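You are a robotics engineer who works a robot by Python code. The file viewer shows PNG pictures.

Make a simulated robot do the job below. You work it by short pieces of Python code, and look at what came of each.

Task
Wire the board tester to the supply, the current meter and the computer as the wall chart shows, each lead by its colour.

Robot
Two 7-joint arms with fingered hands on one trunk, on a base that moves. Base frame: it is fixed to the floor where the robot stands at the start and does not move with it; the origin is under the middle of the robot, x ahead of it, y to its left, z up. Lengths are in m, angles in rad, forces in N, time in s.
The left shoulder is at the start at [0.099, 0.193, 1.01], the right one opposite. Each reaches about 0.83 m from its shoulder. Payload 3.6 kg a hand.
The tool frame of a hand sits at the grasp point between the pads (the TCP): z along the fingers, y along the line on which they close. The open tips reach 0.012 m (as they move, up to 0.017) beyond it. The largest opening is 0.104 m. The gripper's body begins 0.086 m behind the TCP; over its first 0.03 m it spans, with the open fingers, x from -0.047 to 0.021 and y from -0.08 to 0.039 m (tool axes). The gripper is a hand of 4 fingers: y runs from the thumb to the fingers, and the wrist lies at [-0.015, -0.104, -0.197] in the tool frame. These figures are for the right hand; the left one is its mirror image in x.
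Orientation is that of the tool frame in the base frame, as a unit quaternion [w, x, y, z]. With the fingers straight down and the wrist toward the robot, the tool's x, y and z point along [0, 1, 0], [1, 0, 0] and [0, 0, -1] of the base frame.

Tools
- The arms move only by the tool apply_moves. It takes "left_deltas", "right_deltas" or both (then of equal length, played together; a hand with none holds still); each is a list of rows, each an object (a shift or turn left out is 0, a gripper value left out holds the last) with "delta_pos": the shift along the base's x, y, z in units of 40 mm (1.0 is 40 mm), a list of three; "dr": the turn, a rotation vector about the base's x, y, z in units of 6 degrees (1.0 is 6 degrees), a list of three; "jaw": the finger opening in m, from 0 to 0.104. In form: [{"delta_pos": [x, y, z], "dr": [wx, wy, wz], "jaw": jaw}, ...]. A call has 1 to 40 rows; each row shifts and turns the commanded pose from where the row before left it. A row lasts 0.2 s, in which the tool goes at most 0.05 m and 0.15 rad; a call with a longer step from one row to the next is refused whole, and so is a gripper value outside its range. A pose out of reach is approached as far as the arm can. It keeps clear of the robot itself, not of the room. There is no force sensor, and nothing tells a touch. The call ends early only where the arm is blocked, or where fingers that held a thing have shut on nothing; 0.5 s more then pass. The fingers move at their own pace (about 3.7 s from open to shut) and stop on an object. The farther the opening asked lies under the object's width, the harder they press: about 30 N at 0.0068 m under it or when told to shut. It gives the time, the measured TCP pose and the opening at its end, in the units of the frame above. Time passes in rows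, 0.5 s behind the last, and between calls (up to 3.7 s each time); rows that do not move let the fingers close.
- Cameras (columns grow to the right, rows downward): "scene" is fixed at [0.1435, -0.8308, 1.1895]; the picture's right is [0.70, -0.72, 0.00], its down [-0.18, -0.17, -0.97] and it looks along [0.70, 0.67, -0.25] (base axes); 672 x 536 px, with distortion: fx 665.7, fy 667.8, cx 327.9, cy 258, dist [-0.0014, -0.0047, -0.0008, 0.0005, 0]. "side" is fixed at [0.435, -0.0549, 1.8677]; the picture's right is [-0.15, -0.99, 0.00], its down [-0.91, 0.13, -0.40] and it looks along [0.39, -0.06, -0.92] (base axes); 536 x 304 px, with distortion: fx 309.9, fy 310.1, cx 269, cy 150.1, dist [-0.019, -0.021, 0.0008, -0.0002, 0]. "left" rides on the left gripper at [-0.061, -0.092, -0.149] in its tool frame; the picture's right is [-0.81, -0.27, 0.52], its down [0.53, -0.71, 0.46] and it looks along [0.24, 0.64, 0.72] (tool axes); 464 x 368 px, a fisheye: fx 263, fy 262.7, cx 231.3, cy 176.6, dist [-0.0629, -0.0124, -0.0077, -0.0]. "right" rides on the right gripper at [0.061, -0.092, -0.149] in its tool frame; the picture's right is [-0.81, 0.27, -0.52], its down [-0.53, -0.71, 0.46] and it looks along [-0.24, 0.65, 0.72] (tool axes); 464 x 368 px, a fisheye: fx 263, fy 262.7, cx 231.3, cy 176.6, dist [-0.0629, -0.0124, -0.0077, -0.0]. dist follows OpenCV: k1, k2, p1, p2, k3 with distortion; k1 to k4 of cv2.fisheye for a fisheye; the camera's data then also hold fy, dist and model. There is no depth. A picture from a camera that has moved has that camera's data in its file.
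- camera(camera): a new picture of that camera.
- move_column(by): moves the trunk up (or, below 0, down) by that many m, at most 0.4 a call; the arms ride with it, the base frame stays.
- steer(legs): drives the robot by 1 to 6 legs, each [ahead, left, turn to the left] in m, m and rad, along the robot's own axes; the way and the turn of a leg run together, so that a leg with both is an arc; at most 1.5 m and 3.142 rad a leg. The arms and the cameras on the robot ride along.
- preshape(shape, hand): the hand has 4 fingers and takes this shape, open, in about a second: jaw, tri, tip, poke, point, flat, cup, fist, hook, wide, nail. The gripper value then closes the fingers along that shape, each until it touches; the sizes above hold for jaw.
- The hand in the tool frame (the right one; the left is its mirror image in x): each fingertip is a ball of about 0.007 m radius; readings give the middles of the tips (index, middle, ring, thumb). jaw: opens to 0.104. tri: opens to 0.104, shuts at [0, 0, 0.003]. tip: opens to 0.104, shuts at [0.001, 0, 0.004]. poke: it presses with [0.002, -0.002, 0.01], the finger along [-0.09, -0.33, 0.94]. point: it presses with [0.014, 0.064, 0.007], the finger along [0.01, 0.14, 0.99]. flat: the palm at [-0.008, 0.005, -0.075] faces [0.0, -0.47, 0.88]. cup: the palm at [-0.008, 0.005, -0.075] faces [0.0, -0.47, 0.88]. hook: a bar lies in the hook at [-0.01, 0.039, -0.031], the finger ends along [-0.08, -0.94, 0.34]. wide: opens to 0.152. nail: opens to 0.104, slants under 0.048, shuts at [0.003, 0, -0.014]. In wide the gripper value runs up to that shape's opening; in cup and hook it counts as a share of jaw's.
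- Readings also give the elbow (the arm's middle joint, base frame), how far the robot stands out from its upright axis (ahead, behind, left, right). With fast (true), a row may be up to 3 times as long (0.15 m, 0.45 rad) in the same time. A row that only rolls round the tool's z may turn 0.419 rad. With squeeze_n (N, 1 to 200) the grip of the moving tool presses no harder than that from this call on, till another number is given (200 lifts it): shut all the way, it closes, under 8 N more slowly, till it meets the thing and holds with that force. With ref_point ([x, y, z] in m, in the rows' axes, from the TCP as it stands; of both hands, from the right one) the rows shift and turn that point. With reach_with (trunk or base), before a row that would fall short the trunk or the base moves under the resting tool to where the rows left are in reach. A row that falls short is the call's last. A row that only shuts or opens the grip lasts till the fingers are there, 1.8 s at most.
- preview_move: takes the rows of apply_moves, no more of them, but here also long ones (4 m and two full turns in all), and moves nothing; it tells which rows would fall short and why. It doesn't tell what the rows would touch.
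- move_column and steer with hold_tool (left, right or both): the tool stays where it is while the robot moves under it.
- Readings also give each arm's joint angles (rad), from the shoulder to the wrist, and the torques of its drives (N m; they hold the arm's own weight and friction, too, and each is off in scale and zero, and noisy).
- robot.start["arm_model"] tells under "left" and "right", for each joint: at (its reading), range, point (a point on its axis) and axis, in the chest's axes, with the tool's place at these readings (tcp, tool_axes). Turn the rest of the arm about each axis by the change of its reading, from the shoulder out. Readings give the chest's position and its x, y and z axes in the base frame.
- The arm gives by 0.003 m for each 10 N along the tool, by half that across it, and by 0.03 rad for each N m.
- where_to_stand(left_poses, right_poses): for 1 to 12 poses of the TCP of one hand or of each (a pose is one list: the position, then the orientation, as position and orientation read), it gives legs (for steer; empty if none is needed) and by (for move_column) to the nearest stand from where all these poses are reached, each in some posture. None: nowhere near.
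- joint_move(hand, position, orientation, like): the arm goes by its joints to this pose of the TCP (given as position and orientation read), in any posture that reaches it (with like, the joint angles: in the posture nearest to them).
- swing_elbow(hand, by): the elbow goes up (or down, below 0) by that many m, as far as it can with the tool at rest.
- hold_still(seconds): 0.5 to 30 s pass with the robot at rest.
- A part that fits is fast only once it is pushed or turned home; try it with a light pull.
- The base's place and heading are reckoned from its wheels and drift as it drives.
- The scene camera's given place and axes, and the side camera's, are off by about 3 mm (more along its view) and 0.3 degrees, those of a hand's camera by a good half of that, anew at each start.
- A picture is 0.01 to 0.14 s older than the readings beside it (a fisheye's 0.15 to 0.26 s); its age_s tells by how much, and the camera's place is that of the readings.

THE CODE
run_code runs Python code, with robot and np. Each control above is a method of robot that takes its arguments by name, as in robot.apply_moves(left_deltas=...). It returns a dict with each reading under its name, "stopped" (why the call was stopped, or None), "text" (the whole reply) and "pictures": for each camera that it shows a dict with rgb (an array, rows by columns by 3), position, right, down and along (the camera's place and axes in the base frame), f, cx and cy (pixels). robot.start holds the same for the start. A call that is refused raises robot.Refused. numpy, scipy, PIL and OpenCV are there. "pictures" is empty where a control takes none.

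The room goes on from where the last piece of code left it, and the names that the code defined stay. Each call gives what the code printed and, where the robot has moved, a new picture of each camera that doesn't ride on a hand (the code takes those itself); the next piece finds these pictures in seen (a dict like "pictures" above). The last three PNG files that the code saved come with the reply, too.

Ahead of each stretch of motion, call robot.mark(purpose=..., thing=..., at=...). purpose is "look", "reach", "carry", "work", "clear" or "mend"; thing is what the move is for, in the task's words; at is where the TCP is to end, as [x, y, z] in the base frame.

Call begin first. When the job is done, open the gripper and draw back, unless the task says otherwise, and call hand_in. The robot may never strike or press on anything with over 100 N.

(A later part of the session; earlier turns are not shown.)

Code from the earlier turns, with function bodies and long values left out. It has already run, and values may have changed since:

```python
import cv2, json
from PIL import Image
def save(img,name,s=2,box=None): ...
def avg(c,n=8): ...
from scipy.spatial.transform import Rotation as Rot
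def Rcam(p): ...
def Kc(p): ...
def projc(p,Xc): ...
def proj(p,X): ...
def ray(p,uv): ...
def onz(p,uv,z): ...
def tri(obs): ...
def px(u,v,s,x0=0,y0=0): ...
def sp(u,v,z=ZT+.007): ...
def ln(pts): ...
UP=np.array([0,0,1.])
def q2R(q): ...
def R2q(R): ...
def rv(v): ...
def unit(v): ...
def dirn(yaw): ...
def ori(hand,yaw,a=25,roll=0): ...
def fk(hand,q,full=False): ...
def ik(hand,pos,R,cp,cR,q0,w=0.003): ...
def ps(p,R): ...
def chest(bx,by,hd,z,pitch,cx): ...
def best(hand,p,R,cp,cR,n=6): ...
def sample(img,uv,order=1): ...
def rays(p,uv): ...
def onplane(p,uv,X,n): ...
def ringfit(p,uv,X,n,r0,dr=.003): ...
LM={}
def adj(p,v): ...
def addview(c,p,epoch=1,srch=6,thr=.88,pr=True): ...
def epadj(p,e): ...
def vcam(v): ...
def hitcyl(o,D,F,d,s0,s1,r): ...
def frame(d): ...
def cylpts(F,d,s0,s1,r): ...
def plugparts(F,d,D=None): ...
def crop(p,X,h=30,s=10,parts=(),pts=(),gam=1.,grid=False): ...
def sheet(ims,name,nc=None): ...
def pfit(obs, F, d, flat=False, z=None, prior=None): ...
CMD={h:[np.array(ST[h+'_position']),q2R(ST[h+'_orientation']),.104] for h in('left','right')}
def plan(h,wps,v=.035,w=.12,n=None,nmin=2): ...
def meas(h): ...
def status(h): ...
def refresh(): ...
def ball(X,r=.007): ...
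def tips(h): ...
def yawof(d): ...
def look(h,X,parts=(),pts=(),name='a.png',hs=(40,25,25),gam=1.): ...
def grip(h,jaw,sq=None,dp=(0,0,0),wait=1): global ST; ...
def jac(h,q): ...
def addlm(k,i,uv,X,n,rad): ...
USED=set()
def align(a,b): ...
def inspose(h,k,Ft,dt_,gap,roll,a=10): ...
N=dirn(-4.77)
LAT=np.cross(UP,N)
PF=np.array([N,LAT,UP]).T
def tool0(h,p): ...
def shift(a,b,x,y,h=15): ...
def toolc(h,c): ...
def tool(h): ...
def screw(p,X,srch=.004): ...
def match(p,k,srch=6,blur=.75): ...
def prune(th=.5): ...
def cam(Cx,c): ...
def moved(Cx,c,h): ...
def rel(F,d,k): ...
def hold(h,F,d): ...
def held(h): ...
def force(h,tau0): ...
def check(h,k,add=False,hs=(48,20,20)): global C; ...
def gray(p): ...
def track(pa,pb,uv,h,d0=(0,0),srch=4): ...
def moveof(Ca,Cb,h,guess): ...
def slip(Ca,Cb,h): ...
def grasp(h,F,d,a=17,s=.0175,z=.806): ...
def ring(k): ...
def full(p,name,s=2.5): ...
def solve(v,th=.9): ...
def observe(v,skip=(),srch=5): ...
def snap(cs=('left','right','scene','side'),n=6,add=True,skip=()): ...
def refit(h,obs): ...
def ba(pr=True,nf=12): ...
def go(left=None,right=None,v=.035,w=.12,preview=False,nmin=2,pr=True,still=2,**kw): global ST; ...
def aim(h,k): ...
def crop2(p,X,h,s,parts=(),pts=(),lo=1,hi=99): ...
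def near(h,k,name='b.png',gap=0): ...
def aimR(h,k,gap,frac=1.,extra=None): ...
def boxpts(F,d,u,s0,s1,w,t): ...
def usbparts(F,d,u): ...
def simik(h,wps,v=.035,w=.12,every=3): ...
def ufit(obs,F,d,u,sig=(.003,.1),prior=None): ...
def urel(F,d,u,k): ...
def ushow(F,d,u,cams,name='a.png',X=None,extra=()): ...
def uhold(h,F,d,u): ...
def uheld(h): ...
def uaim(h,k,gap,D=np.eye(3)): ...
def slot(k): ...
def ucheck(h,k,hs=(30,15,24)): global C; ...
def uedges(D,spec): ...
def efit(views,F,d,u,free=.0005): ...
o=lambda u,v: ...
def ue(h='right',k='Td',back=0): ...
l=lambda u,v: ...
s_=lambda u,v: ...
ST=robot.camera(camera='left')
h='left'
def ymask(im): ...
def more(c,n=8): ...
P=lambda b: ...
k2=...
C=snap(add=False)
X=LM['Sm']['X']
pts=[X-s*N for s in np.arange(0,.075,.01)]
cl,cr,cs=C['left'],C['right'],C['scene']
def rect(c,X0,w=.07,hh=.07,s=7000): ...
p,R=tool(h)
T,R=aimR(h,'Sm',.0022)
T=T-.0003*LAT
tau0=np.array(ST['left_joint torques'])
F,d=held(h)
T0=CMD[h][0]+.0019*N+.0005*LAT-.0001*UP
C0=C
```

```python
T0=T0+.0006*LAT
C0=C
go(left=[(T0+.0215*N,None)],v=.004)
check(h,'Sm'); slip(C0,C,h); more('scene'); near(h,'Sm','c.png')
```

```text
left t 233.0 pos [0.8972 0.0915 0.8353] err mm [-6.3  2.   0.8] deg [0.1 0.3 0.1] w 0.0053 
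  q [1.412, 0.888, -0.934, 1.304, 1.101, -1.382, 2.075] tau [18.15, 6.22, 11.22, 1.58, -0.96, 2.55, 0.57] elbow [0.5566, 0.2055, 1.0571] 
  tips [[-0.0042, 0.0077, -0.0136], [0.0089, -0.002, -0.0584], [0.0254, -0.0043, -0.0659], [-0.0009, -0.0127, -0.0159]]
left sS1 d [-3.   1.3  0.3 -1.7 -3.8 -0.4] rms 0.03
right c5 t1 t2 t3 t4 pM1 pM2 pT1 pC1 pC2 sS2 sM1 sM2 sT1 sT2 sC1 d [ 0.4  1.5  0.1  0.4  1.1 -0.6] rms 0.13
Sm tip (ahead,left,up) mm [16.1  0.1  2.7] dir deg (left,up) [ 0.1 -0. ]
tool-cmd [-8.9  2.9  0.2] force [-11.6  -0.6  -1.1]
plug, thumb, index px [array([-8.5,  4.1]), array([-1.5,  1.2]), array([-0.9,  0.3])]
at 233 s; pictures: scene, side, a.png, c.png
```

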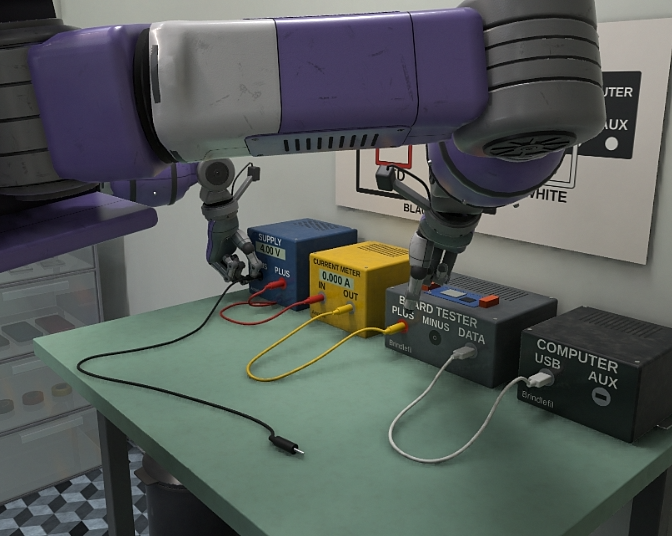

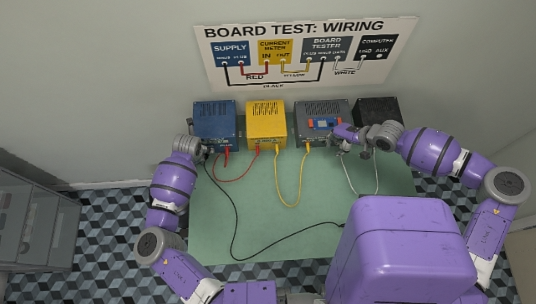

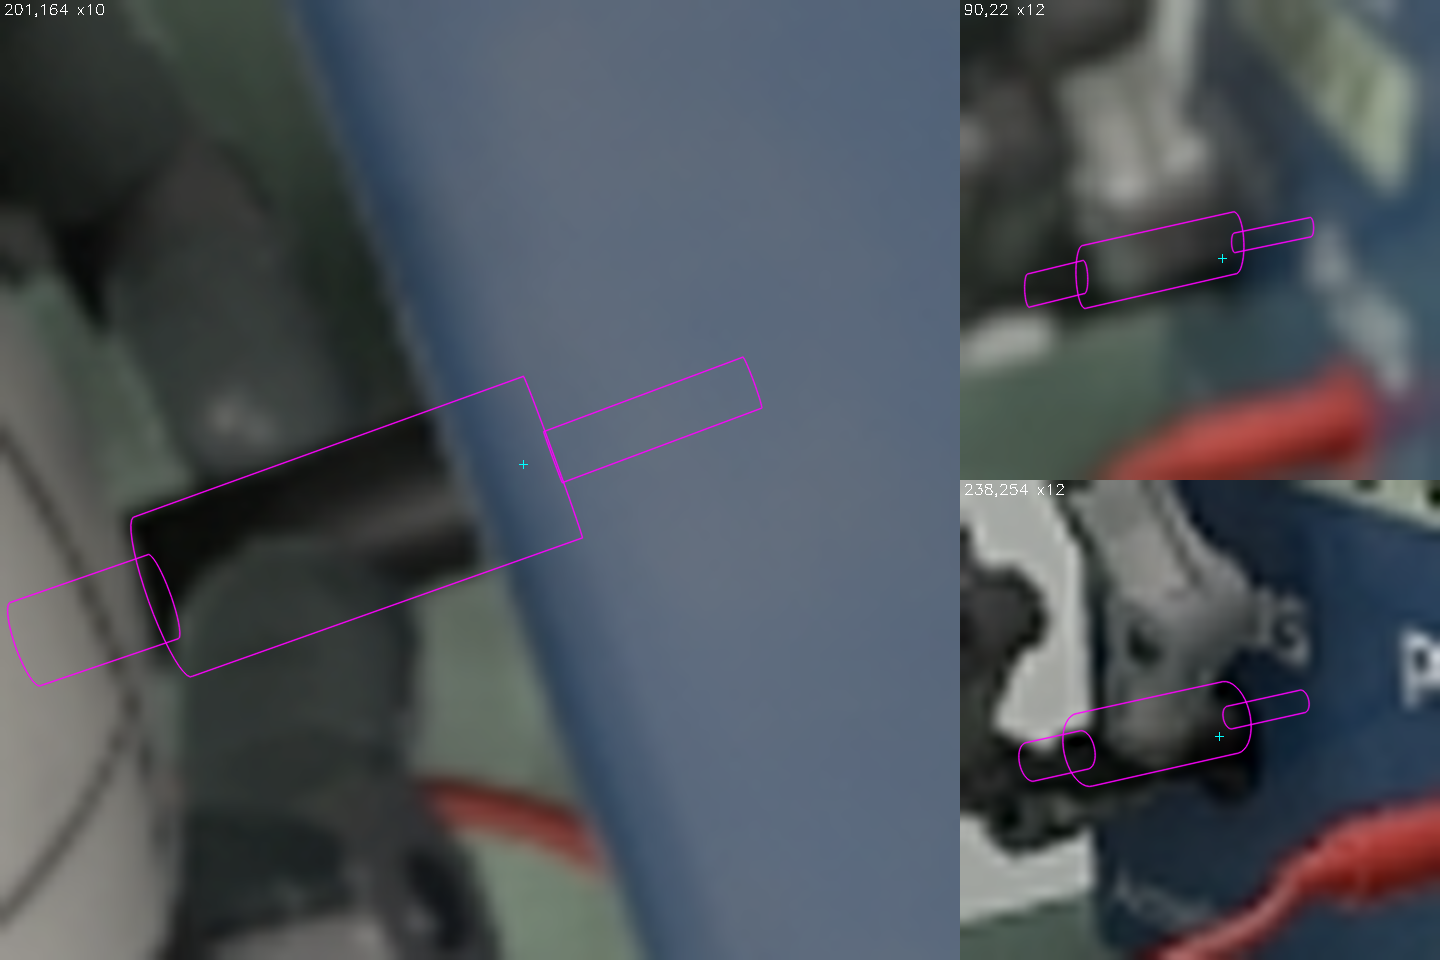

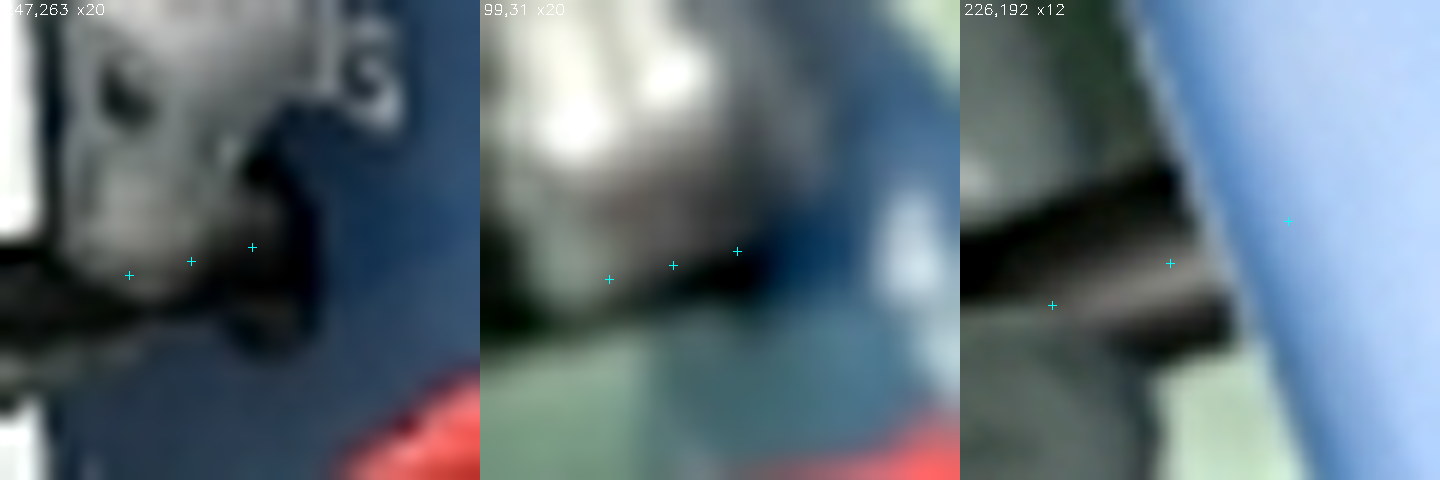

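```python
go(left=[(T0+.023*N,None)],v=.004,still=1); print(force(h,tau0))
robot.mark(purpose='work',thing='black lead plug in supply MINUS (light pull)',at=(T0+.013*N).tolist())
go(left=[(T0+.013*N,None)],v=.004)
check(h,'Sm'); slip(C0,C,h); more('scene'); near(h,'Sm','c.png')
pp=plugparts(*k2)
sheet([crop(C['scene'],k2[0]-.02*k2[1],45,10,pp),crop2(C['scene'],X-.015*N,22,20,plugparts(X,N)[::2])],'b.png')
```

```text
left t 233.9 pos [0.8976 0.0916 0.835 ] err mm [-7.4  2.2  0.5] deg [0.  0.3 0.1] w 0.005 
  q [1.412, 0.887, -0.934, 1.299, 1.1, -1.381, 2.073] tau [18.46, 5.23, 10.83, 1.07, -1.17, 2.64, 0.54] elbow [0.5589, 0.2025, 1.06] 
  tips [[-0.0042, 0.0077, -0.0136], [0.0089, -0.002, -0.0584], [0.0254, -0.0043, -0.0659], [-0.0009, -0.0127, -0.0159]]
[-12.8  -0.9   0.4]
left t 235.8 pos [0.8946 0.0921 0.834 ] err mm [-0.4  1.9 -0.5] deg [0.  0.  0.1] w 0.0051 
  q [1.398, 0.906, -0.929, 1.332, 1.105, -1.381, 2.086] tau [13.49, 7.53, 8.11, 1.28, -0.09, -0.04, 0.21] elbow [0.5531, 0.2082, 1.0572] 
  tips [[-0.0051, 0.0083, -0.0131], [0.0089, -0.002, -0.0584], [0.0254, -0.0043, -0.0659], [-0.0041, -0.0126, -0.0154]]
left sS1 d [-3.5  1.1  0.4 -1.4 -4.4 -0.5] rms 0.03
right c5 t1 t2 t3 t4 pM1 pM2 pT1 pC1 sS2 sM1 sM2 sT1 sT2 sC1 d [-0.8  1.8 -0.6 -0.8  0.6  0.6] rms 0.11
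Sm tip (ahead,left,up) mm [13.3  0.2  1.2] dir deg (left,up) [-0.   0.1]
tool-cmd [-3.2  3.1 -1.3] force [ 1.  -0.4 -0. ]
plug, thumb, index px [array([0. , 1.4]), array([ 2.2, -0. ]), array([-0.6,  0.9])]
at 236 s; pictures: scene, side, a.png, c.png, b.png
```

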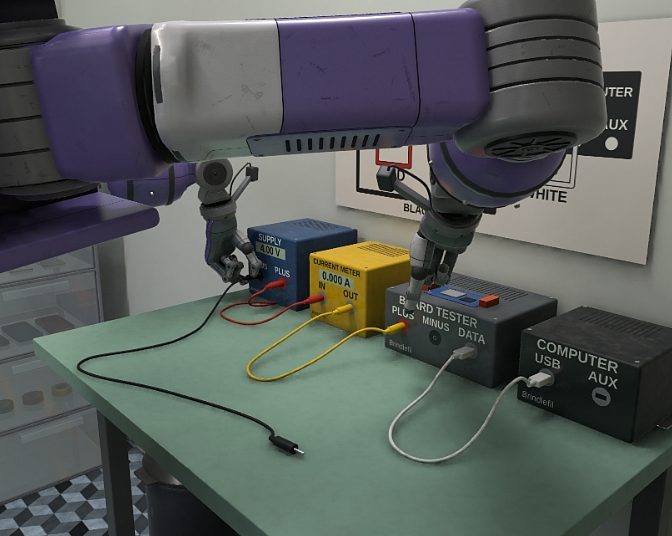

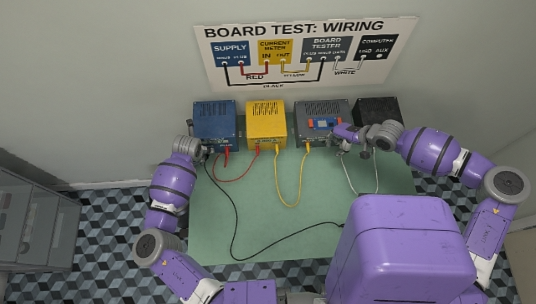

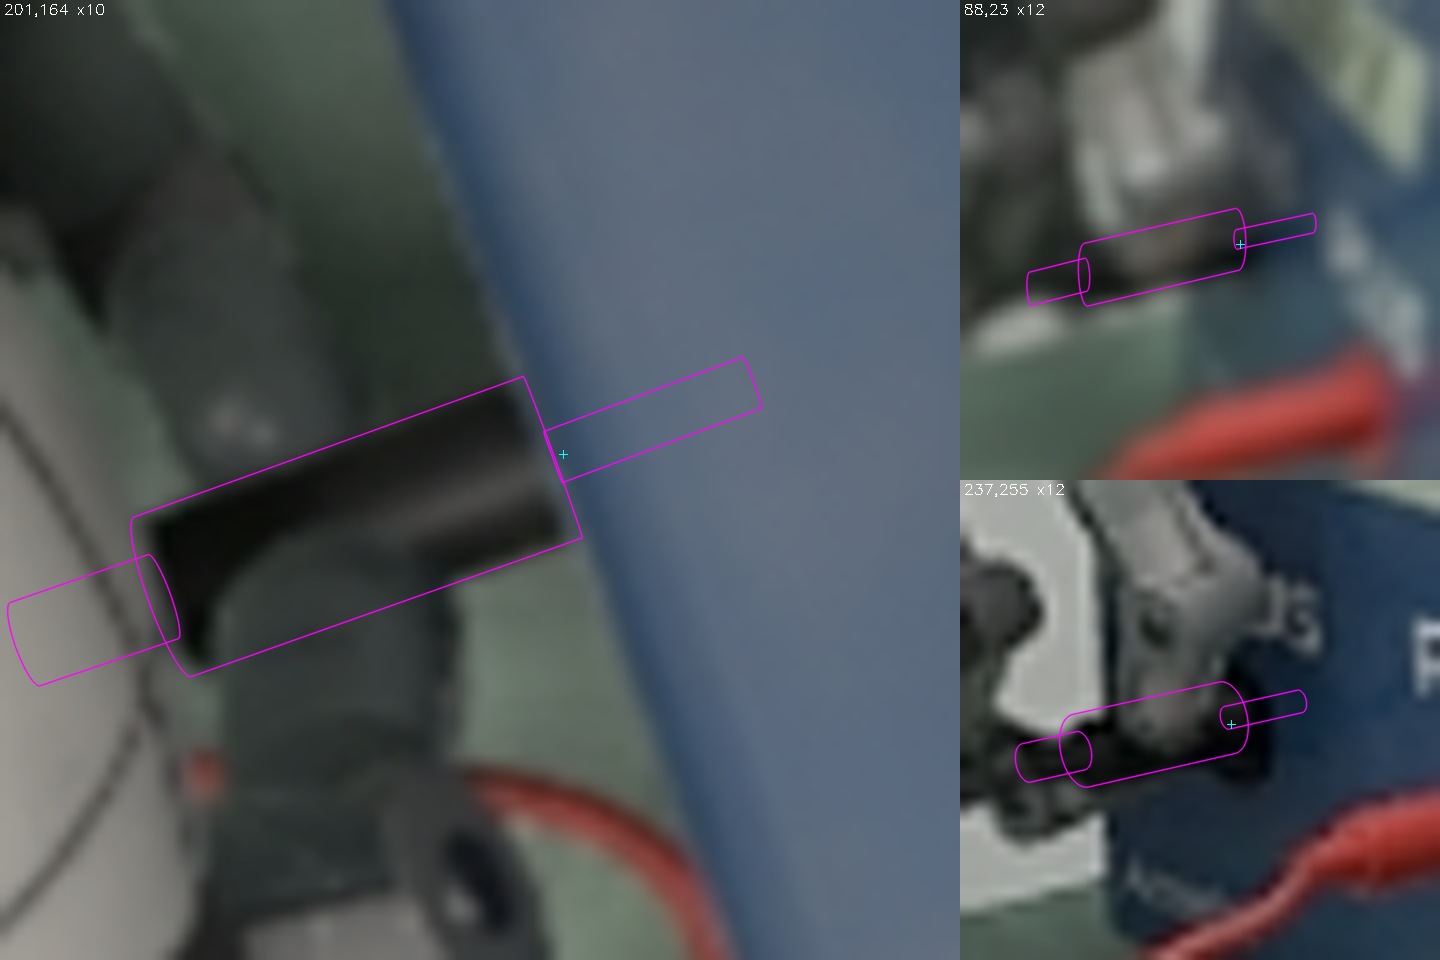

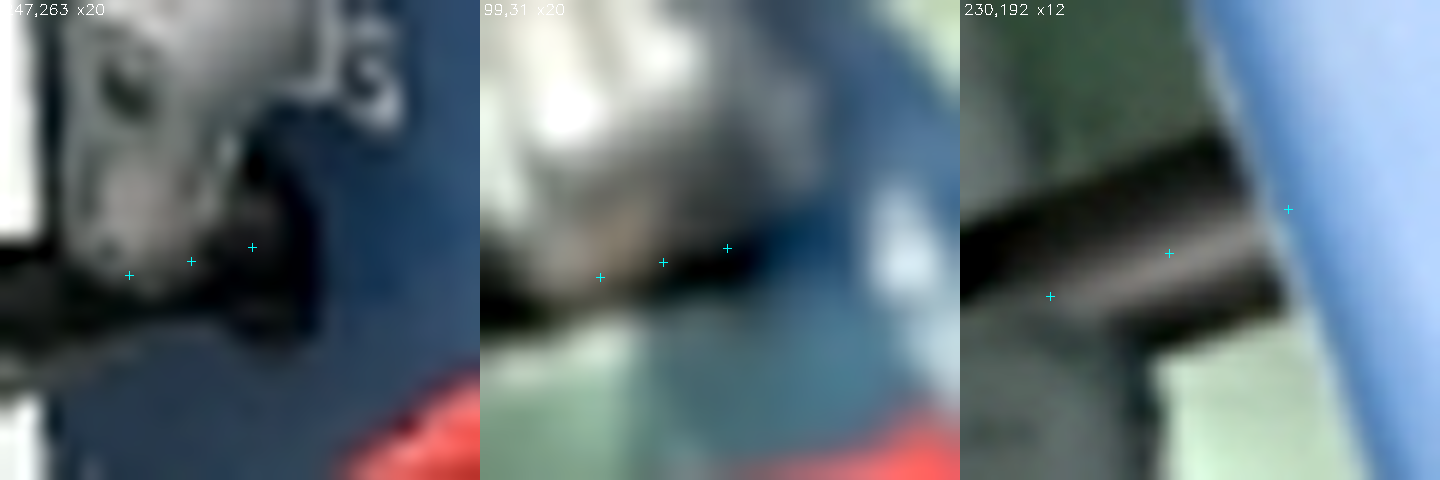

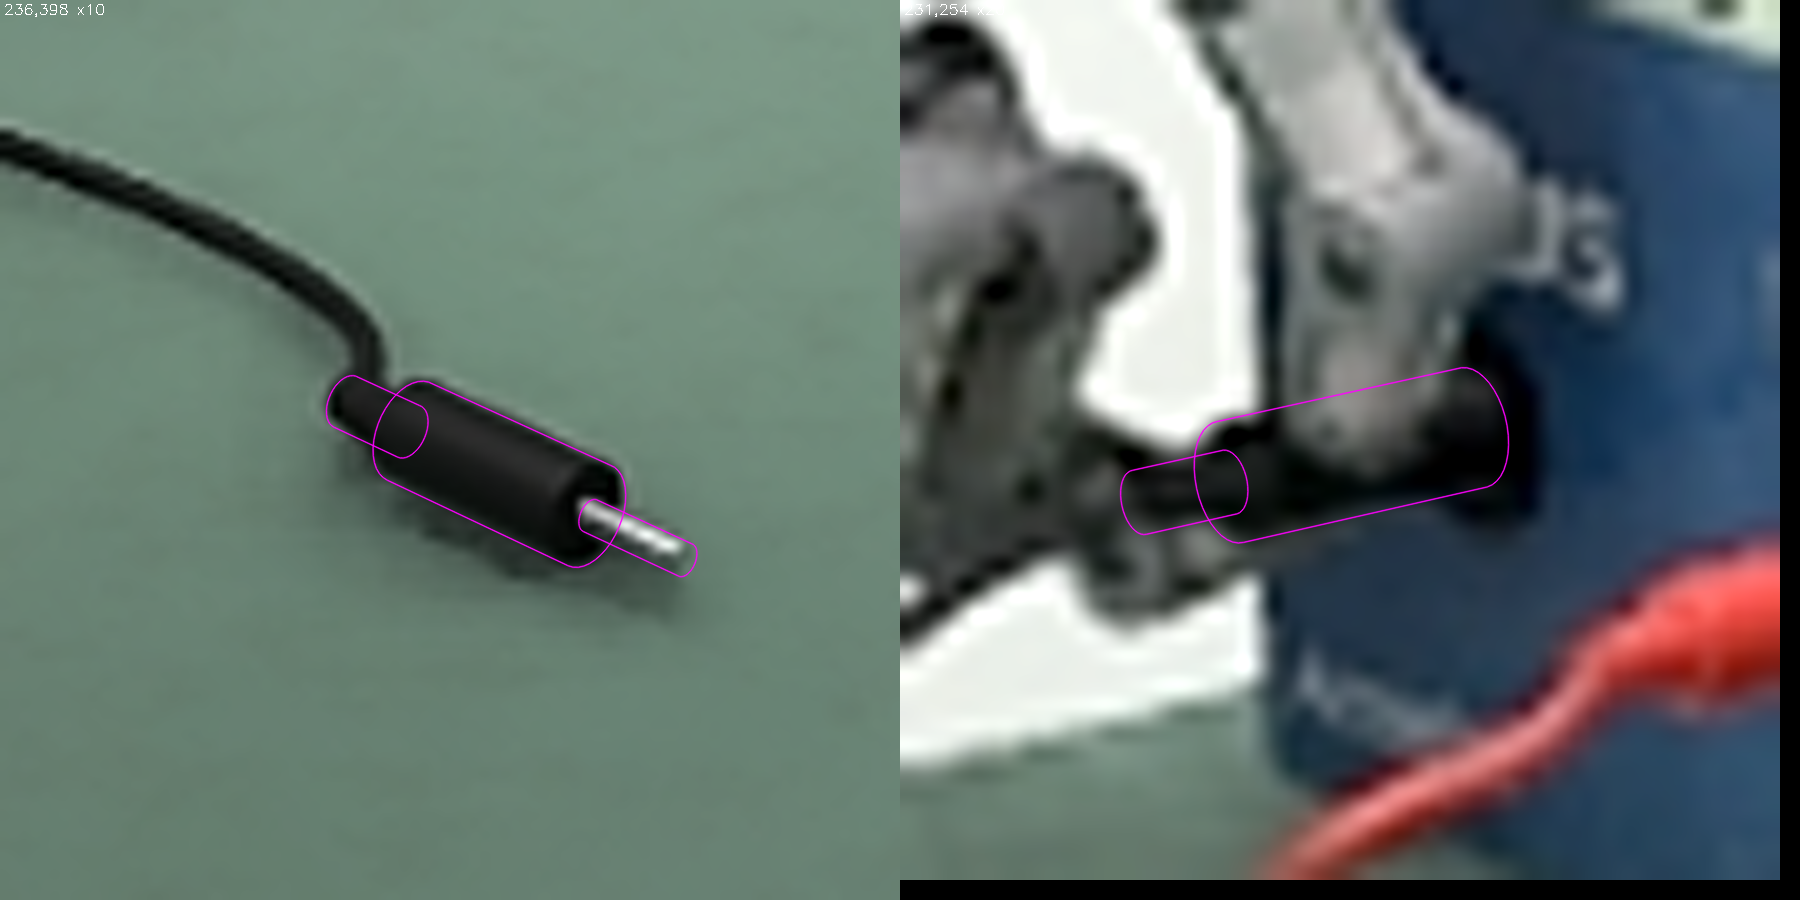

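```python
C0=C
go(left=[(T0+.011*N,None)],v=.004)
check(h,'Sm'); slip(C0,C,h); more('scene')
sheet([crop2(C0['scene'],X-.015*N,22,20,plugparts(X,N)[::2]),crop2(C['scene'],X-.015*N,22,20,plugparts(X,N)[::2])],'b.png')
Tg,Rg=grasp(h,k2[0].copy(),k2[1],s=.0175,z=.8066); Tg=Tg-np.array([-.0003,.0028,-.0003])
p,R=CMD[h][:2]
WL=[(p-.028*R[:,2]-.005*N,R,.024),(np.array([.78,.02,.89]),ori(h,-30,19,24),.024),(Tg+[.03,.06,.06],ori(h,-78,23,4),.023),(Tg+.022*UP,Rg,.023)]
OBS=(np.array([.815,-.665,.875]),ori('right',112,42),.024)
WR=[(np.array([.785,-.48,.925]),ori('right',117,25),.024),(np.array([.79,-.61,.905]),ori('right',113,38),.024),OBS]
go(left=WL,right=WR,preview=True); simik('left',WL); simik('right',WR)
cp=OBS[0]+OBS[1]@np.array([.061,-.092,-.149]); v=LM['Tm']['X']-cp; print(cp,v@PF,[unit(v)@(OBS[1]@np.array(a)) for a in([-.81,.27,-.52],[-.53,-.71,.46],[-.24,.65,.72])])
```

```text
left t 237.3 pos [0.8933 0.0936 0.8344] err mm [ 0.3  3.2 -0.1] deg [0.  0.  0.1] w 0.004 
  q [1.395, 0.911, -0.927, 1.342, 1.105, -1.381, 2.089] tau [13.16, 7.73, 7.65, 0.79, -0.02, -0.61, 0.15] elbow [0.5537, 0.2064, 1.0578] 
  tips [[-0.004, 0.0079, -0.0131], [0.0089, -0.002, -0.0584], [0.0254, -0.0043, -0.0659], [-0.0046, -0.0128, -0.0148]]
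left sS1 d [-4.8  1.5  0.8 -1.9 -6.  -0.7] rms 0.04
right c5 t1 t2 t3 t4 pM1 pM2 pT1 pC1 sS2 sM1 sM2 sT1 sT2 sC1 d [-1.1  1.6 -0.7 -1.1  0.4  0.3] rms 0.11
Sm tip (ahead,left,up) mm [10.4  0.8  1.6] dir deg (left,up) [-0. -0.]
tool-cmd [-4.1  3.7 -0.9] force [ 3.5 -1.  -0.1]
plug, thumb, index px [array([ 5.3, -1.3]), array([ 1.2, -0.9]), array([ 4.5, -2.3])]
23 rows: right hand would fall short: row 5, 6, 7, 8, 9, 10, 11, 12, 13, 14, 15, 16, 17, 18, 19, 20, 21, 22, 23 (row 5: joint 7 at its end (1 is at the shoulder); short by 0.007 m and 0.017 rad; the last pose is in reach with the trunk moved by -0.2 m; with reach_with the robot looks for a place from which the rows are in reach)
left fingertips at the last pose, as now bent (base frame): [[0.586, -0.339, 0.828], [0.575, -0.315, 0.868], [0.571, -0.297, 0.87], [0.565, -0.34, 0.83]]
right fingertips at the last pose, as now bent (base frame): [[0.831, -0.656, 0.873], [0.825, -0.703, 0.905], [0.829, -0.721, 0.901], [0.796, -0.671, 0.874]]
0 [0.89 0.1  0.84] [ 1.39  0.93 -0.92  1.36  1.11 -1.38  2.09] 0.0000 [0.55 0.21 1.06] [0.83 0.13 1.05]
3 [0.86 0.1  0.87] [ 1.37  1.05 -0.9   1.56  1.14 -1.43  2.12] 0.0000 [0.53 0.24 1.08] [0.8  0.13 1.08]
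6 [0.8  0.04 0.89] [ 1.34  1.14 -0.95  1.99  1.01 -1.48  2.14] 0.0000 [0.51 0.25 1.09] [0.72 0.06 1.1 ]
9 [ 0.74 -0.03  0.89] [ 1.32  1.09 -1.03  2.27  0.83 -1.56  2.18] 0.0000 [0.51 0.25 1.07] [ 0.66 -0.01  1.09]
12 [ 0.69 -0.12  0.88] [ 1.31  0.9  -1.17  2.43  0.6  -1.68  2.21] 0.0000 [0.54 0.21 1.04] [ 0.59 -0.08  1.08]
15 [ 0.65 -0.2   0.87] [ 1.31  0.62 -1.38  2.45  0.35 -1.8   2.18] 0.0000 [0.57 0.13 0.99] [ 0.54 -0.15  1.06]
18 [ 0.61 -0.28  0.85] [ 1.32  0.36 -1.56  2.36  0.18 -1.85  2.12] 0.0000 [0.59 0.06 0.97] [ 0.5  -0.21  1.03]
21 [ 0.58 -0.33  0.82] [ 1.32  0.15 -1.69  2.17  0.11 -1.85  2.06] 0.0000 [ 0.59 -0.01  0.96] [ 0.47 -0.27  1.  ]
22 [ 0.58 -0.34  0.81] [ 1.32  0.13 -1.71  2.14  0.11 -1.85  2.05] 0.0000 [ 0.59 -0.01  0.96] [ 0.47 -0.28  1.  ]
0 [ 0.81 -0.34  0.92] [ 2.19  0.83 -1.99  1.71 -1.42  0.56 -2.86] 0.0000 [ 0.54 -0.62  1.19] [ 0.75 -0.45  1.1 ]
3 [ 0.79 -0.41  0.92] [ 1.57  1.02 -1.13  1.74 -1.56  0.96 -3.  ] 0.0111 [ 0.48 -0.66  1.1 ] [ 0.73 -0.53  1.11]
6 [ 0.79 -0.5   0.92] [ 1.26  1.06 -0.69  1.71 -1.57  1.13 -3.  ] 0.0537 [ 0.44 -0.67  1.07] [ 0.71 -0.59  1.11]
9 [ 0.79 -0.58  0.91] [ 1.05  1.01 -0.32  1.58 -1.57  1.31 -3.  ] 0.1011 [ 0.42 -0.66  1.04] [ 0.7  -0.66  1.11]
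12 [ 0.8  -0.65  0.89] [ 1.03  0.99 -0.25  1.43 -1.57  1.33 -3.  ] 0.1452 [ 0.42 -0.66  1.04] [ 0.7  -0.7   1.09]
14 [ 0.82 -0.66  0.88] [ 1.05  0.99 -0.29  1.38 -1.57  1.29 -3.  ] 0.1603 [ 0.42 -0.66  1.04] [ 0.71 -0.71  1.09]
[ 0.7501 -0.7499  1.0265] [ 0.0899  0.4312 -0.183 ] [np.float64(-0.4710234231758446), np.float64(-0.20350525755326027), np.float64(0.8600868016912776)]
at 237 s; pictures: scene, side, a.png, b.png
```

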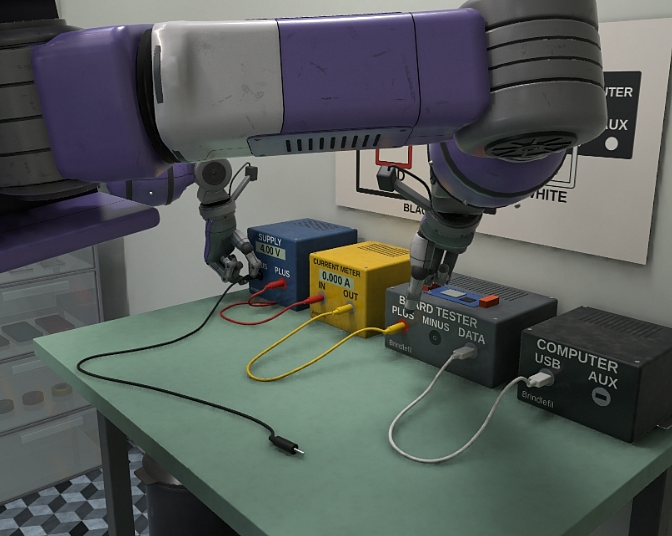

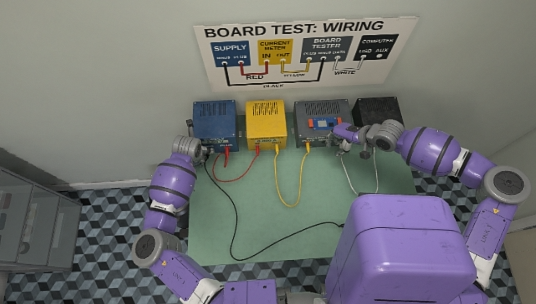

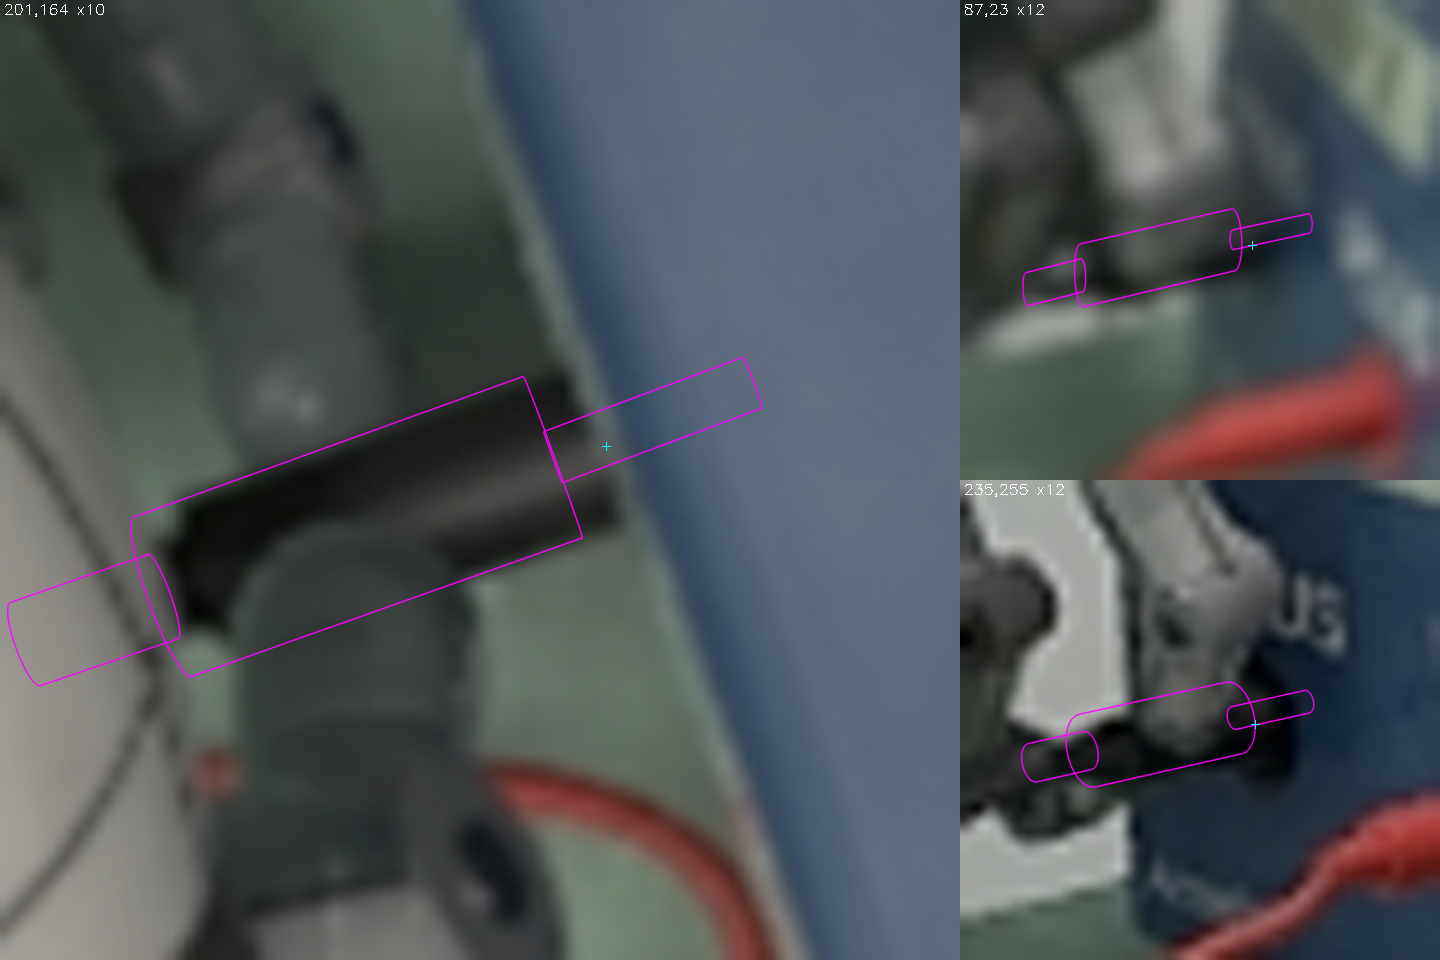

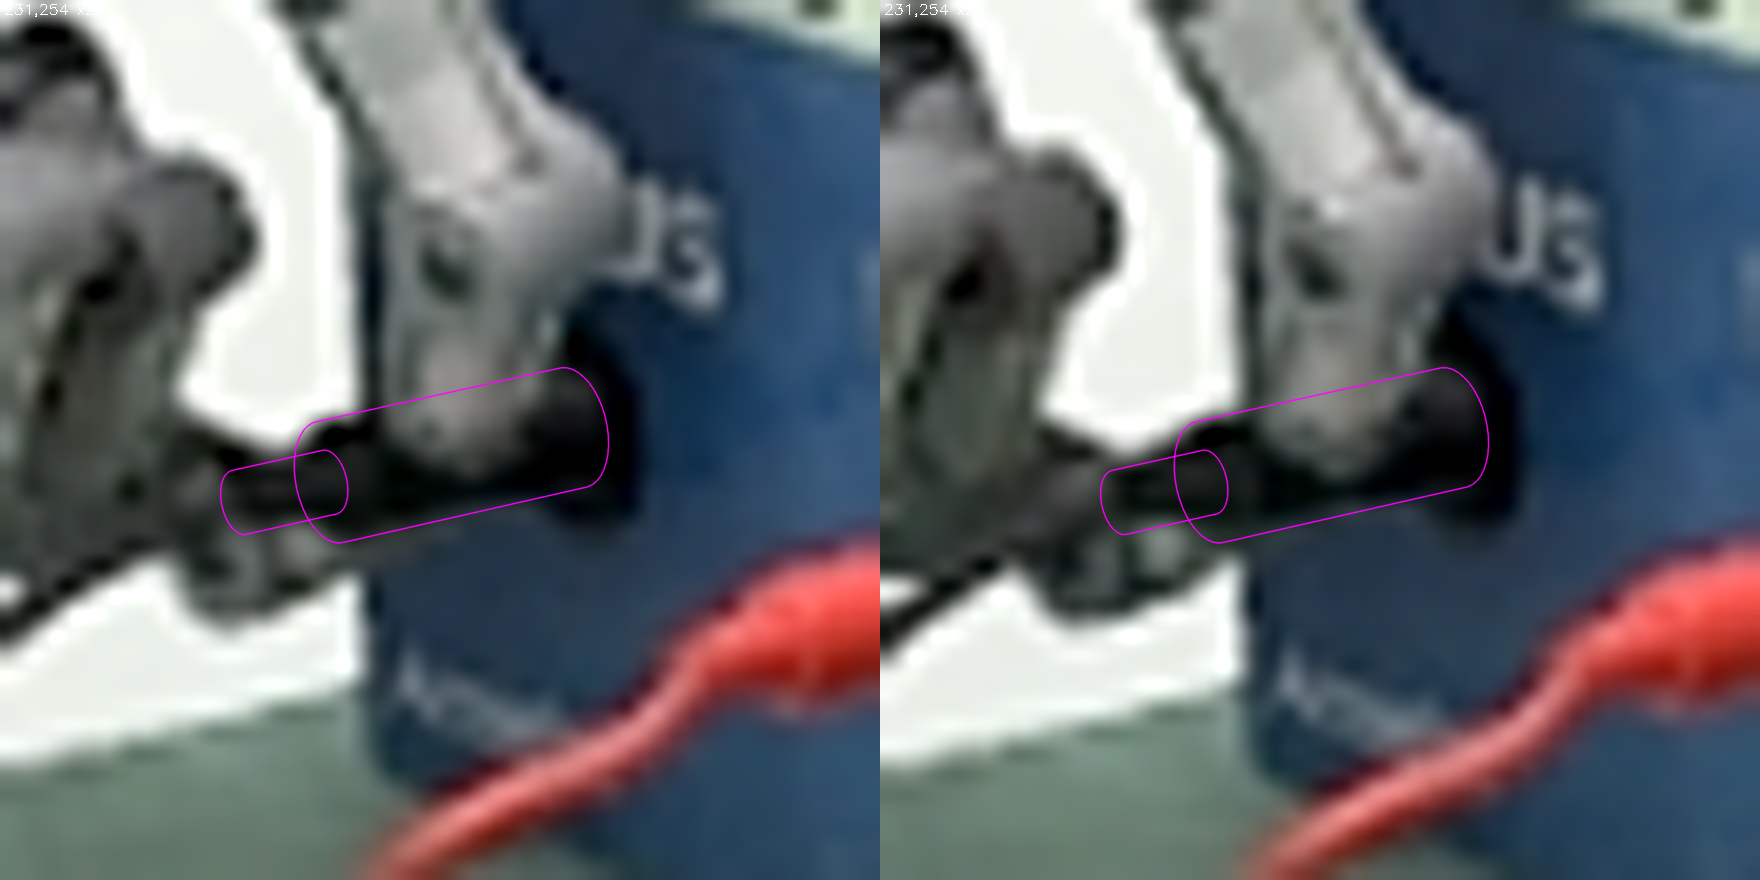

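```python
res=[]
hp=np.array([[x,y,z] for x in(-.04,.02) for y,z in((-.04,0),(.035,.008),(.055,-.04),(.04,-.085),(-.07,-.1),(-.14,-.17),(-.06,-.23),(-.14,-.23))])
q0=np.array(ST['right_joint angles']); cp_=np.array(ST['chest position']); cR_=np.array(ST['chest axes']).T
for yaw in range(-10,91,10):
  for a in range(0,61,10):
    for roll in range(0,91,10):
      R=ori('right',yaw,a,roll)
      for pos in([.80,-.56,.925],[.80,-.60,.91],[.81,-.65,.88],[.83,-.68,.87],[.78,-.58,.89]):
        pos=np.array(pos); H=pos+hp@R.T
        if H[:,2].min()<.83: continue
        s=(H-LM['Ca']['X'])@PF
        if np.any((s[:,0]>-.02)&(s[:,1]>-.06)&(s[:,2]<.07)): continue
        if np.any((s[:,1]>.045)&(s[:,2]<.025)): continue
        c=pos+R@np.array([.061,-.092,-.149]); v=LM['Tm']['X']-c; w=v@PF
        xc=np.array([unit(v)@(R@np.array(a_)) for a_ in([-.81,.27,-.52],[-.53,-.71,.46],[-.24,.65,.72])])
        if xc[2]<.84 or not(xc[0]<-.15 or xc[1]<-.3) or abs(xc[1])>.5: continue
        pl=np.degrees(np.arctan2(w[0],w[1])); el=np.degrees(np.arctan2(-w[2],w[1]))
        if not 5<pl<15: continue
        res.append((np.linalg.norm(v)/np.sin(np.radians(61-el)),yaw,a,roll,pos,pl,el,np.linalg.norm(v),Rot.from_matrix(R@CMD['right'][1].T).magnitude()))
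res.sort(key=lambda r:r[0]+.1*r[-1])
n=0
for r in res[:60]:
    q,e=ik('right',r[4],ori('right',*r[1:4]),cp_,cR_,np.array([1.6,1.0,-1.7,1.4,-1.3,.4,-1.5]))
    if e<.002 and abs(q[6])<2.8:
        print(np.round(r[0],2),r[1:4],r[4],np.round(r[5:],2),np.round(q,2)); n+=1
        if n>12: break
```

```text
0.66 (30, 50, 90) [ 0.78 -0.58  0.89] [ 7.4  18.28  0.44  2.48] [ 1.54  1.14 -1.41  1.01 -0.6   1.25 -1.81]
0.66 (40, 60, 90) [ 0.78 -0.58  0.89] [ 7.4  18.28  0.44  2.48] [ 1.54  1.14 -1.41  1.01 -0.6   1.25 -1.81]
0.66 (-10, 10, 90) [ 0.78 -0.58  0.89] [ 7.4  18.28  0.44  2.48] [ 1.54  1.14 -1.41  1.01 -0.6   1.25 -1.81]
0.66 (0, 20, 90) [ 0.78 -0.58  0.89] [ 7.4  18.28  0.44  2.48] [ 1.54  1.14 -1.41  1.01 -0.6   1.25 -1.81]
0.66 (10, 30, 90) [ 0.78 -0.58  0.89] [ 7.4  18.28  0.44  2.48] [ 1.54  1.14 -1.41  1.01 -0.6   1.25 -1.81]
0.66 (20, 40, 90) [ 0.78 -0.58  0.89] [ 7.4  18.28  0.44  2.48] [ 1.54  1.14 -1.41  1.01 -0.6   1.25 -1.81]
0.69 (50, 60, 80) [ 0.78 -0.58  0.89] [ 5.9  21.55  0.44  2.23] [ 1.59  1.09 -1.42  0.95 -0.7   1.31 -1.99]
0.69 (40, 50, 80) [ 0.78 -0.58  0.89] [ 5.67 22.    0.43  2.24] [ 1.62  1.1  -1.44  0.97 -0.73  1.3  -1.95]
0.72 (60, 60, 70) [ 0.78 -0.58  0.89] [ 5.39 24.56  0.43  1.99] [ 1.63  1.05 -1.42  0.9  -0.78  1.34 -2.19]
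0.69 (30, 40, 80) [ 0.78 -0.58  0.89] [ 5.37 22.34  0.43  2.25] [ 1.64  1.1  -1.46  0.97 -0.75  1.31 -1.92]
0.69 (20, 30, 80) [ 0.78 -0.58  0.89] [ 5.   22.56  0.43  2.27] [ 1.66  1.09 -1.47  0.97 -0.77  1.32 -1.89]
0.66 (0, 30, 90) [ 0.78 -0.58  0.89] [11.11 18.24  0.45  2.59] [ 1.52  1.26 -1.45  1.24 -0.55  1.   -1.69]
0.66 (10, 40, 90) [ 0.78 -0.58  0.89] [11.11 18.24  0.45  2.59] [ 1.52  1.26 -1.45  1.24 -0.55  1.   -1.69]
at 237 s; pictures: none, as the robot has not moved
```

```python
res.sort(key=lambda r:r[0]+.25*r[-1])
n=0
for r in res[:120]:
    q,e=ik('right',r[4],ori('right',*r[1:4]),cp_,cR_,np.array([1.6,1.0,-1.7,1.4,-1.3,.4,-2]))
    if e<.002 and abs(q[6])<2.75:
        print(np.round(r[0],2),r[1:4],r[4],np.round(r[5:],2),np.round(q,2)); n+=1
        if n==1: best=r
        if n>8: break
OBS=(best[4],ori('right',*best[1:4]),.024)
from scipy.spatial.transform import Slerp
sl=Slerp([0,1],Rot.from_matrix([CMD['right'][1],OBS[1]]))
WR=[(np.array([.785,-.46,.925]),sl(.45).as_matrix(),.024),(np.array([.785,-.60,.905]),sl(.85).as_matrix(),.024),OBS]
go(left=WL,right=WR,preview=True); simik('right',WR)
```

```text
0.75 (70, 60, 60) [ 0.78 -0.58  0.89] [ 5.85 27.07  0.42  1.74] [ 1.67  1.02 -1.45  0.86 -0.79  1.35 -2.43]
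0.72 (60, 60, 70) [ 0.78 -0.58  0.89] [ 5.39 24.56  0.43  1.99] [ 1.66  1.06 -1.47  0.9  -0.75  1.33 -2.2 ]
0.76 (60, 60, 60) [ 0.78 -0.58  0.89] [ 8.78 26.79  0.43  1.86] [ 1.65  1.16 -1.48  1.1  -0.77  1.13 -2.26]
0.79 (60, 60, 50) [ 0.78 -0.58  0.89] [12.58 28.58  0.42  1.74] [ 1.62  1.24 -1.47  1.25 -0.79  0.94 -2.33]
0.73 (50, 50, 70) [ 0.78 -0.58  0.89] [ 5.08 25.56  0.42  2.  ] [ 1.7   1.07 -1.51  0.95 -0.79  1.3  -2.14]
0.69 (50, 60, 80) [ 0.78 -0.58  0.89] [ 5.9  21.55  0.44  2.23] [ 1.63  1.09 -1.48  0.95 -0.67  1.3  -2.  ]
0.69 (40, 50, 80) [ 0.78 -0.58  0.89] [ 5.67 22.    0.43  2.24] [ 1.65  1.1  -1.5   0.97 -0.69  1.29 -1.96]
0.72 (50, 60, 70) [ 0.78 -0.58  0.89] [ 8.58 24.3   0.43  2.11] [ 1.64  1.19 -1.5   1.14 -0.72  1.1  -2.04]
0.69 (30, 40, 80) [ 0.78 -0.58  0.89] [ 5.37 22.34  0.43  2.25] [ 1.67  1.1  -1.51  0.97 -0.72  1.29 -1.93]
23 rows: every row is in reach
left fingertips at the last pose, as now bent (base frame): [[0.586, -0.339, 0.828], [0.575, -0.315, 0.868], [0.571, -0.297, 0.87], [0.565, -0.34, 0.83]]
right fingertips at the last pose, as now bent (base frame): [[0.789, -0.58, 0.874], [0.775, -0.627, 0.903], [0.761, -0.639, 0.901], [0.771, -0.575, 0.907]]
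0 [ 0.81 -0.34  0.92] [ 2.19  0.81 -1.99  1.71 -1.42  0.56 -2.82] 0.0000 [ 0.54 -0.62  1.19] [ 0.76 -0.45  1.1 ]
3 [ 0.8  -0.38  0.92] [ 2.18  0.93 -1.96  1.68 -1.23  0.66 -2.81] 0.0000 [ 0.51 -0.64  1.19] [ 0.75 -0.5   1.11]
6 [ 0.79 -0.43  0.92] [ 2.15  1.03 -1.93  1.57 -1.04  0.79 -2.8 ] 0.0000 [ 0.49 -0.66  1.18] [ 0.75 -0.57  1.1 ]
9 [ 0.78 -0.5   0.92] [ 2.09  1.07 -1.91  1.35 -0.83  0.97 -2.82] 0.0000 [ 0.48 -0.67  1.17] [ 0.76 -0.65  1.09]
12 [ 0.78 -0.58  0.91] [ 1.99  1.03 -1.89  0.95 -0.65  1.22 -2.84] 0.0000 [ 0.49 -0.66  1.15] [ 0.75 -0.74  1.07]
15 [ 0.78 -0.6   0.9 ] [ 1.9   0.97 -1.89  0.73 -0.53  1.35 -2.71] 0.0000 [ 0.5  -0.65  1.13] [ 0.75 -0.77  1.04]
18 [ 0.78 -0.58  0.89] [ 1.89  1.01 -1.91  0.86 -0.5   1.27 -2.54] 0.0000 [ 0.49 -0.65  1.13] [ 0.74 -0.76  1.02]
at 237 s; pictures: scene, side
```

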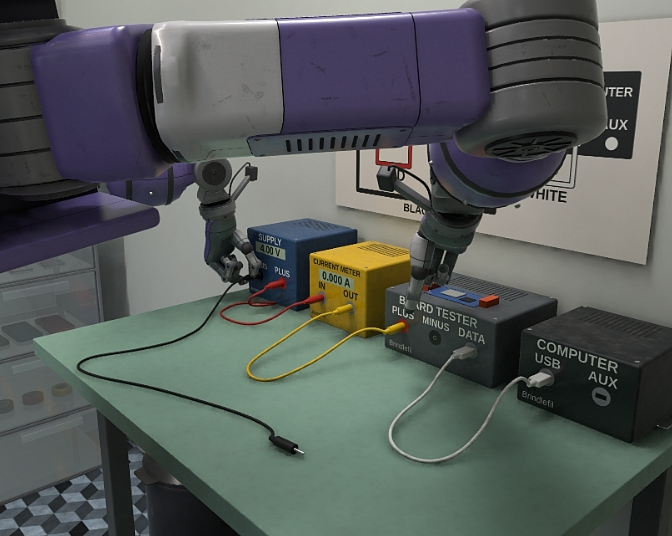

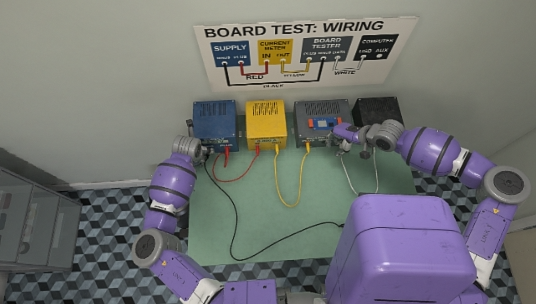

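```python
OBS=(np.array([.775,-.57,.89]),ori('right',60,60,70),.024)
sl=Slerp([0,1],Rot.from_matrix([CMD['right'][1],OBS[1]]))
WR=[(np.array([.785,-.46,.925]),sl(.52).as_matrix(),.024),OBS]
txt=robot.preview_move(right_deltas=plan('right',WR)[0])['text']; print(txt); assert 'every row is in reach' in txt
p,R=CMD[h][:2]
robot.mark(purpose='clear',thing='black lead plug in supply MINUS',at=(p-.03*R[:,2]).tolist())
grip(h,.026,dp=.0035*N,wait=0); USED.add('Sm')
p,R=CMD[h][:2]
WL=[(p-.028*R[:,2]-.005*N,R,.026),(np.array([.78,.02,.89]),ori(h,-30,19,24),.026),(Tg+[.03,.06,.06],ori(h,-78,23,4),.022),(Tg+.022*UP,Rg,.022)]
robot.mark(purpose='reach',thing='other black lead plug',at=Tg.tolist())
go(left=WL,right=WR,still=3,v=.032)
C=snap(add='right'); print((tool(h)[0]-CMD[h][0])*1e3)
t=tips(h); pp=plugparts(*k2)
sheet([crop(C['scene'],t.mean(0)-[0,0,.01],48,10,pp,t),crop(C['left'],k2[0]-.015*k2[1],48,10,pp,t)],'a.png')
full(C['right'],'b.png')
```

```text
every row is in reach
right fingertips at the last pose, as now bent (base frame): [[0.781, -0.57, 0.872], [0.764, -0.617, 0.9], [0.748, -0.626, 0.9], [0.769, -0.565, 0.908]]
None
left t 238.9 pos [0.895  0.0923 0.8342] err mm [-1.5  2.2 -0.3] deg [-0.   0.1  0.2] w 0.0259 
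  q [1.4, 0.902, -0.927, 1.326, 1.103, -1.381, 2.084] tau [13.97, 6.67, 8.4, 1.49, -0.06, 0.22, 0.17] elbow [0.557, 0.2085, 1.0557] 
  tips [[-0.0036, 0.0199, -0.0138], [0.0087, -0.004, -0.048], [0.0249, -0.007, -0.0555], [-0.0032, -0.0215, -0.0155]]
left t 244.4 pos [ 0.5785 -0.3398  0.8141] err mm [-0.8  1.  -0.1] deg [ 0.1 -0.   0.3] w 0.0229 
  q [1.323, 0.129, -1.717, 2.145, 0.11, -1.855, 2.068] tau [9.7, -1.74, 7.24, 3.44, -0.58, 0.06, 0.24] elbow [0.5882, -0.014, 0.9626] 
  tips [[-0.0016, 0.0183, -0.0139], [0.0093, -0.0042, -0.0475], [0.0252, -0.0074, -0.0547], [-0.0031, -0.0192, -0.0151]]
right t 244.4 pos [ 0.775  -0.5705  0.8916] err mm [ 0.  -0.5  1.6] deg [-0.1  0.  -0.3] w 0.022 
  q [1.915, 1.073, -1.948, 0.986, -0.476, 1.206, -2.281] tau [10.45, 2.54, 5.76, -0.55, 0.54, 0.2, -0.12] elbow [0.4727, -0.6678, 1.1382] 
  tips [[-0.0003, 0.0192, 0.0035], [-0.0084, -0.0038, -0.0471], [-0.0249, -0.0073, -0.0564], [0.0007, -0.0193, 0.0029]]
left Tm Ca t5 pS pM1 pM2 pT1 pT2 pT3 d [-0.9  0.1 -0.3  0.6 -2.4  0.8] rms 0.04
right t2 t5 sT2 sC1 sC2 bT4 d [-0.7  0.1 -0.3 -0.1  0.5  0.7] rms 0.07
[0.1159 2.5579 0.0184]
at 244 s; pictures: scene, side, a.png, b.png
```

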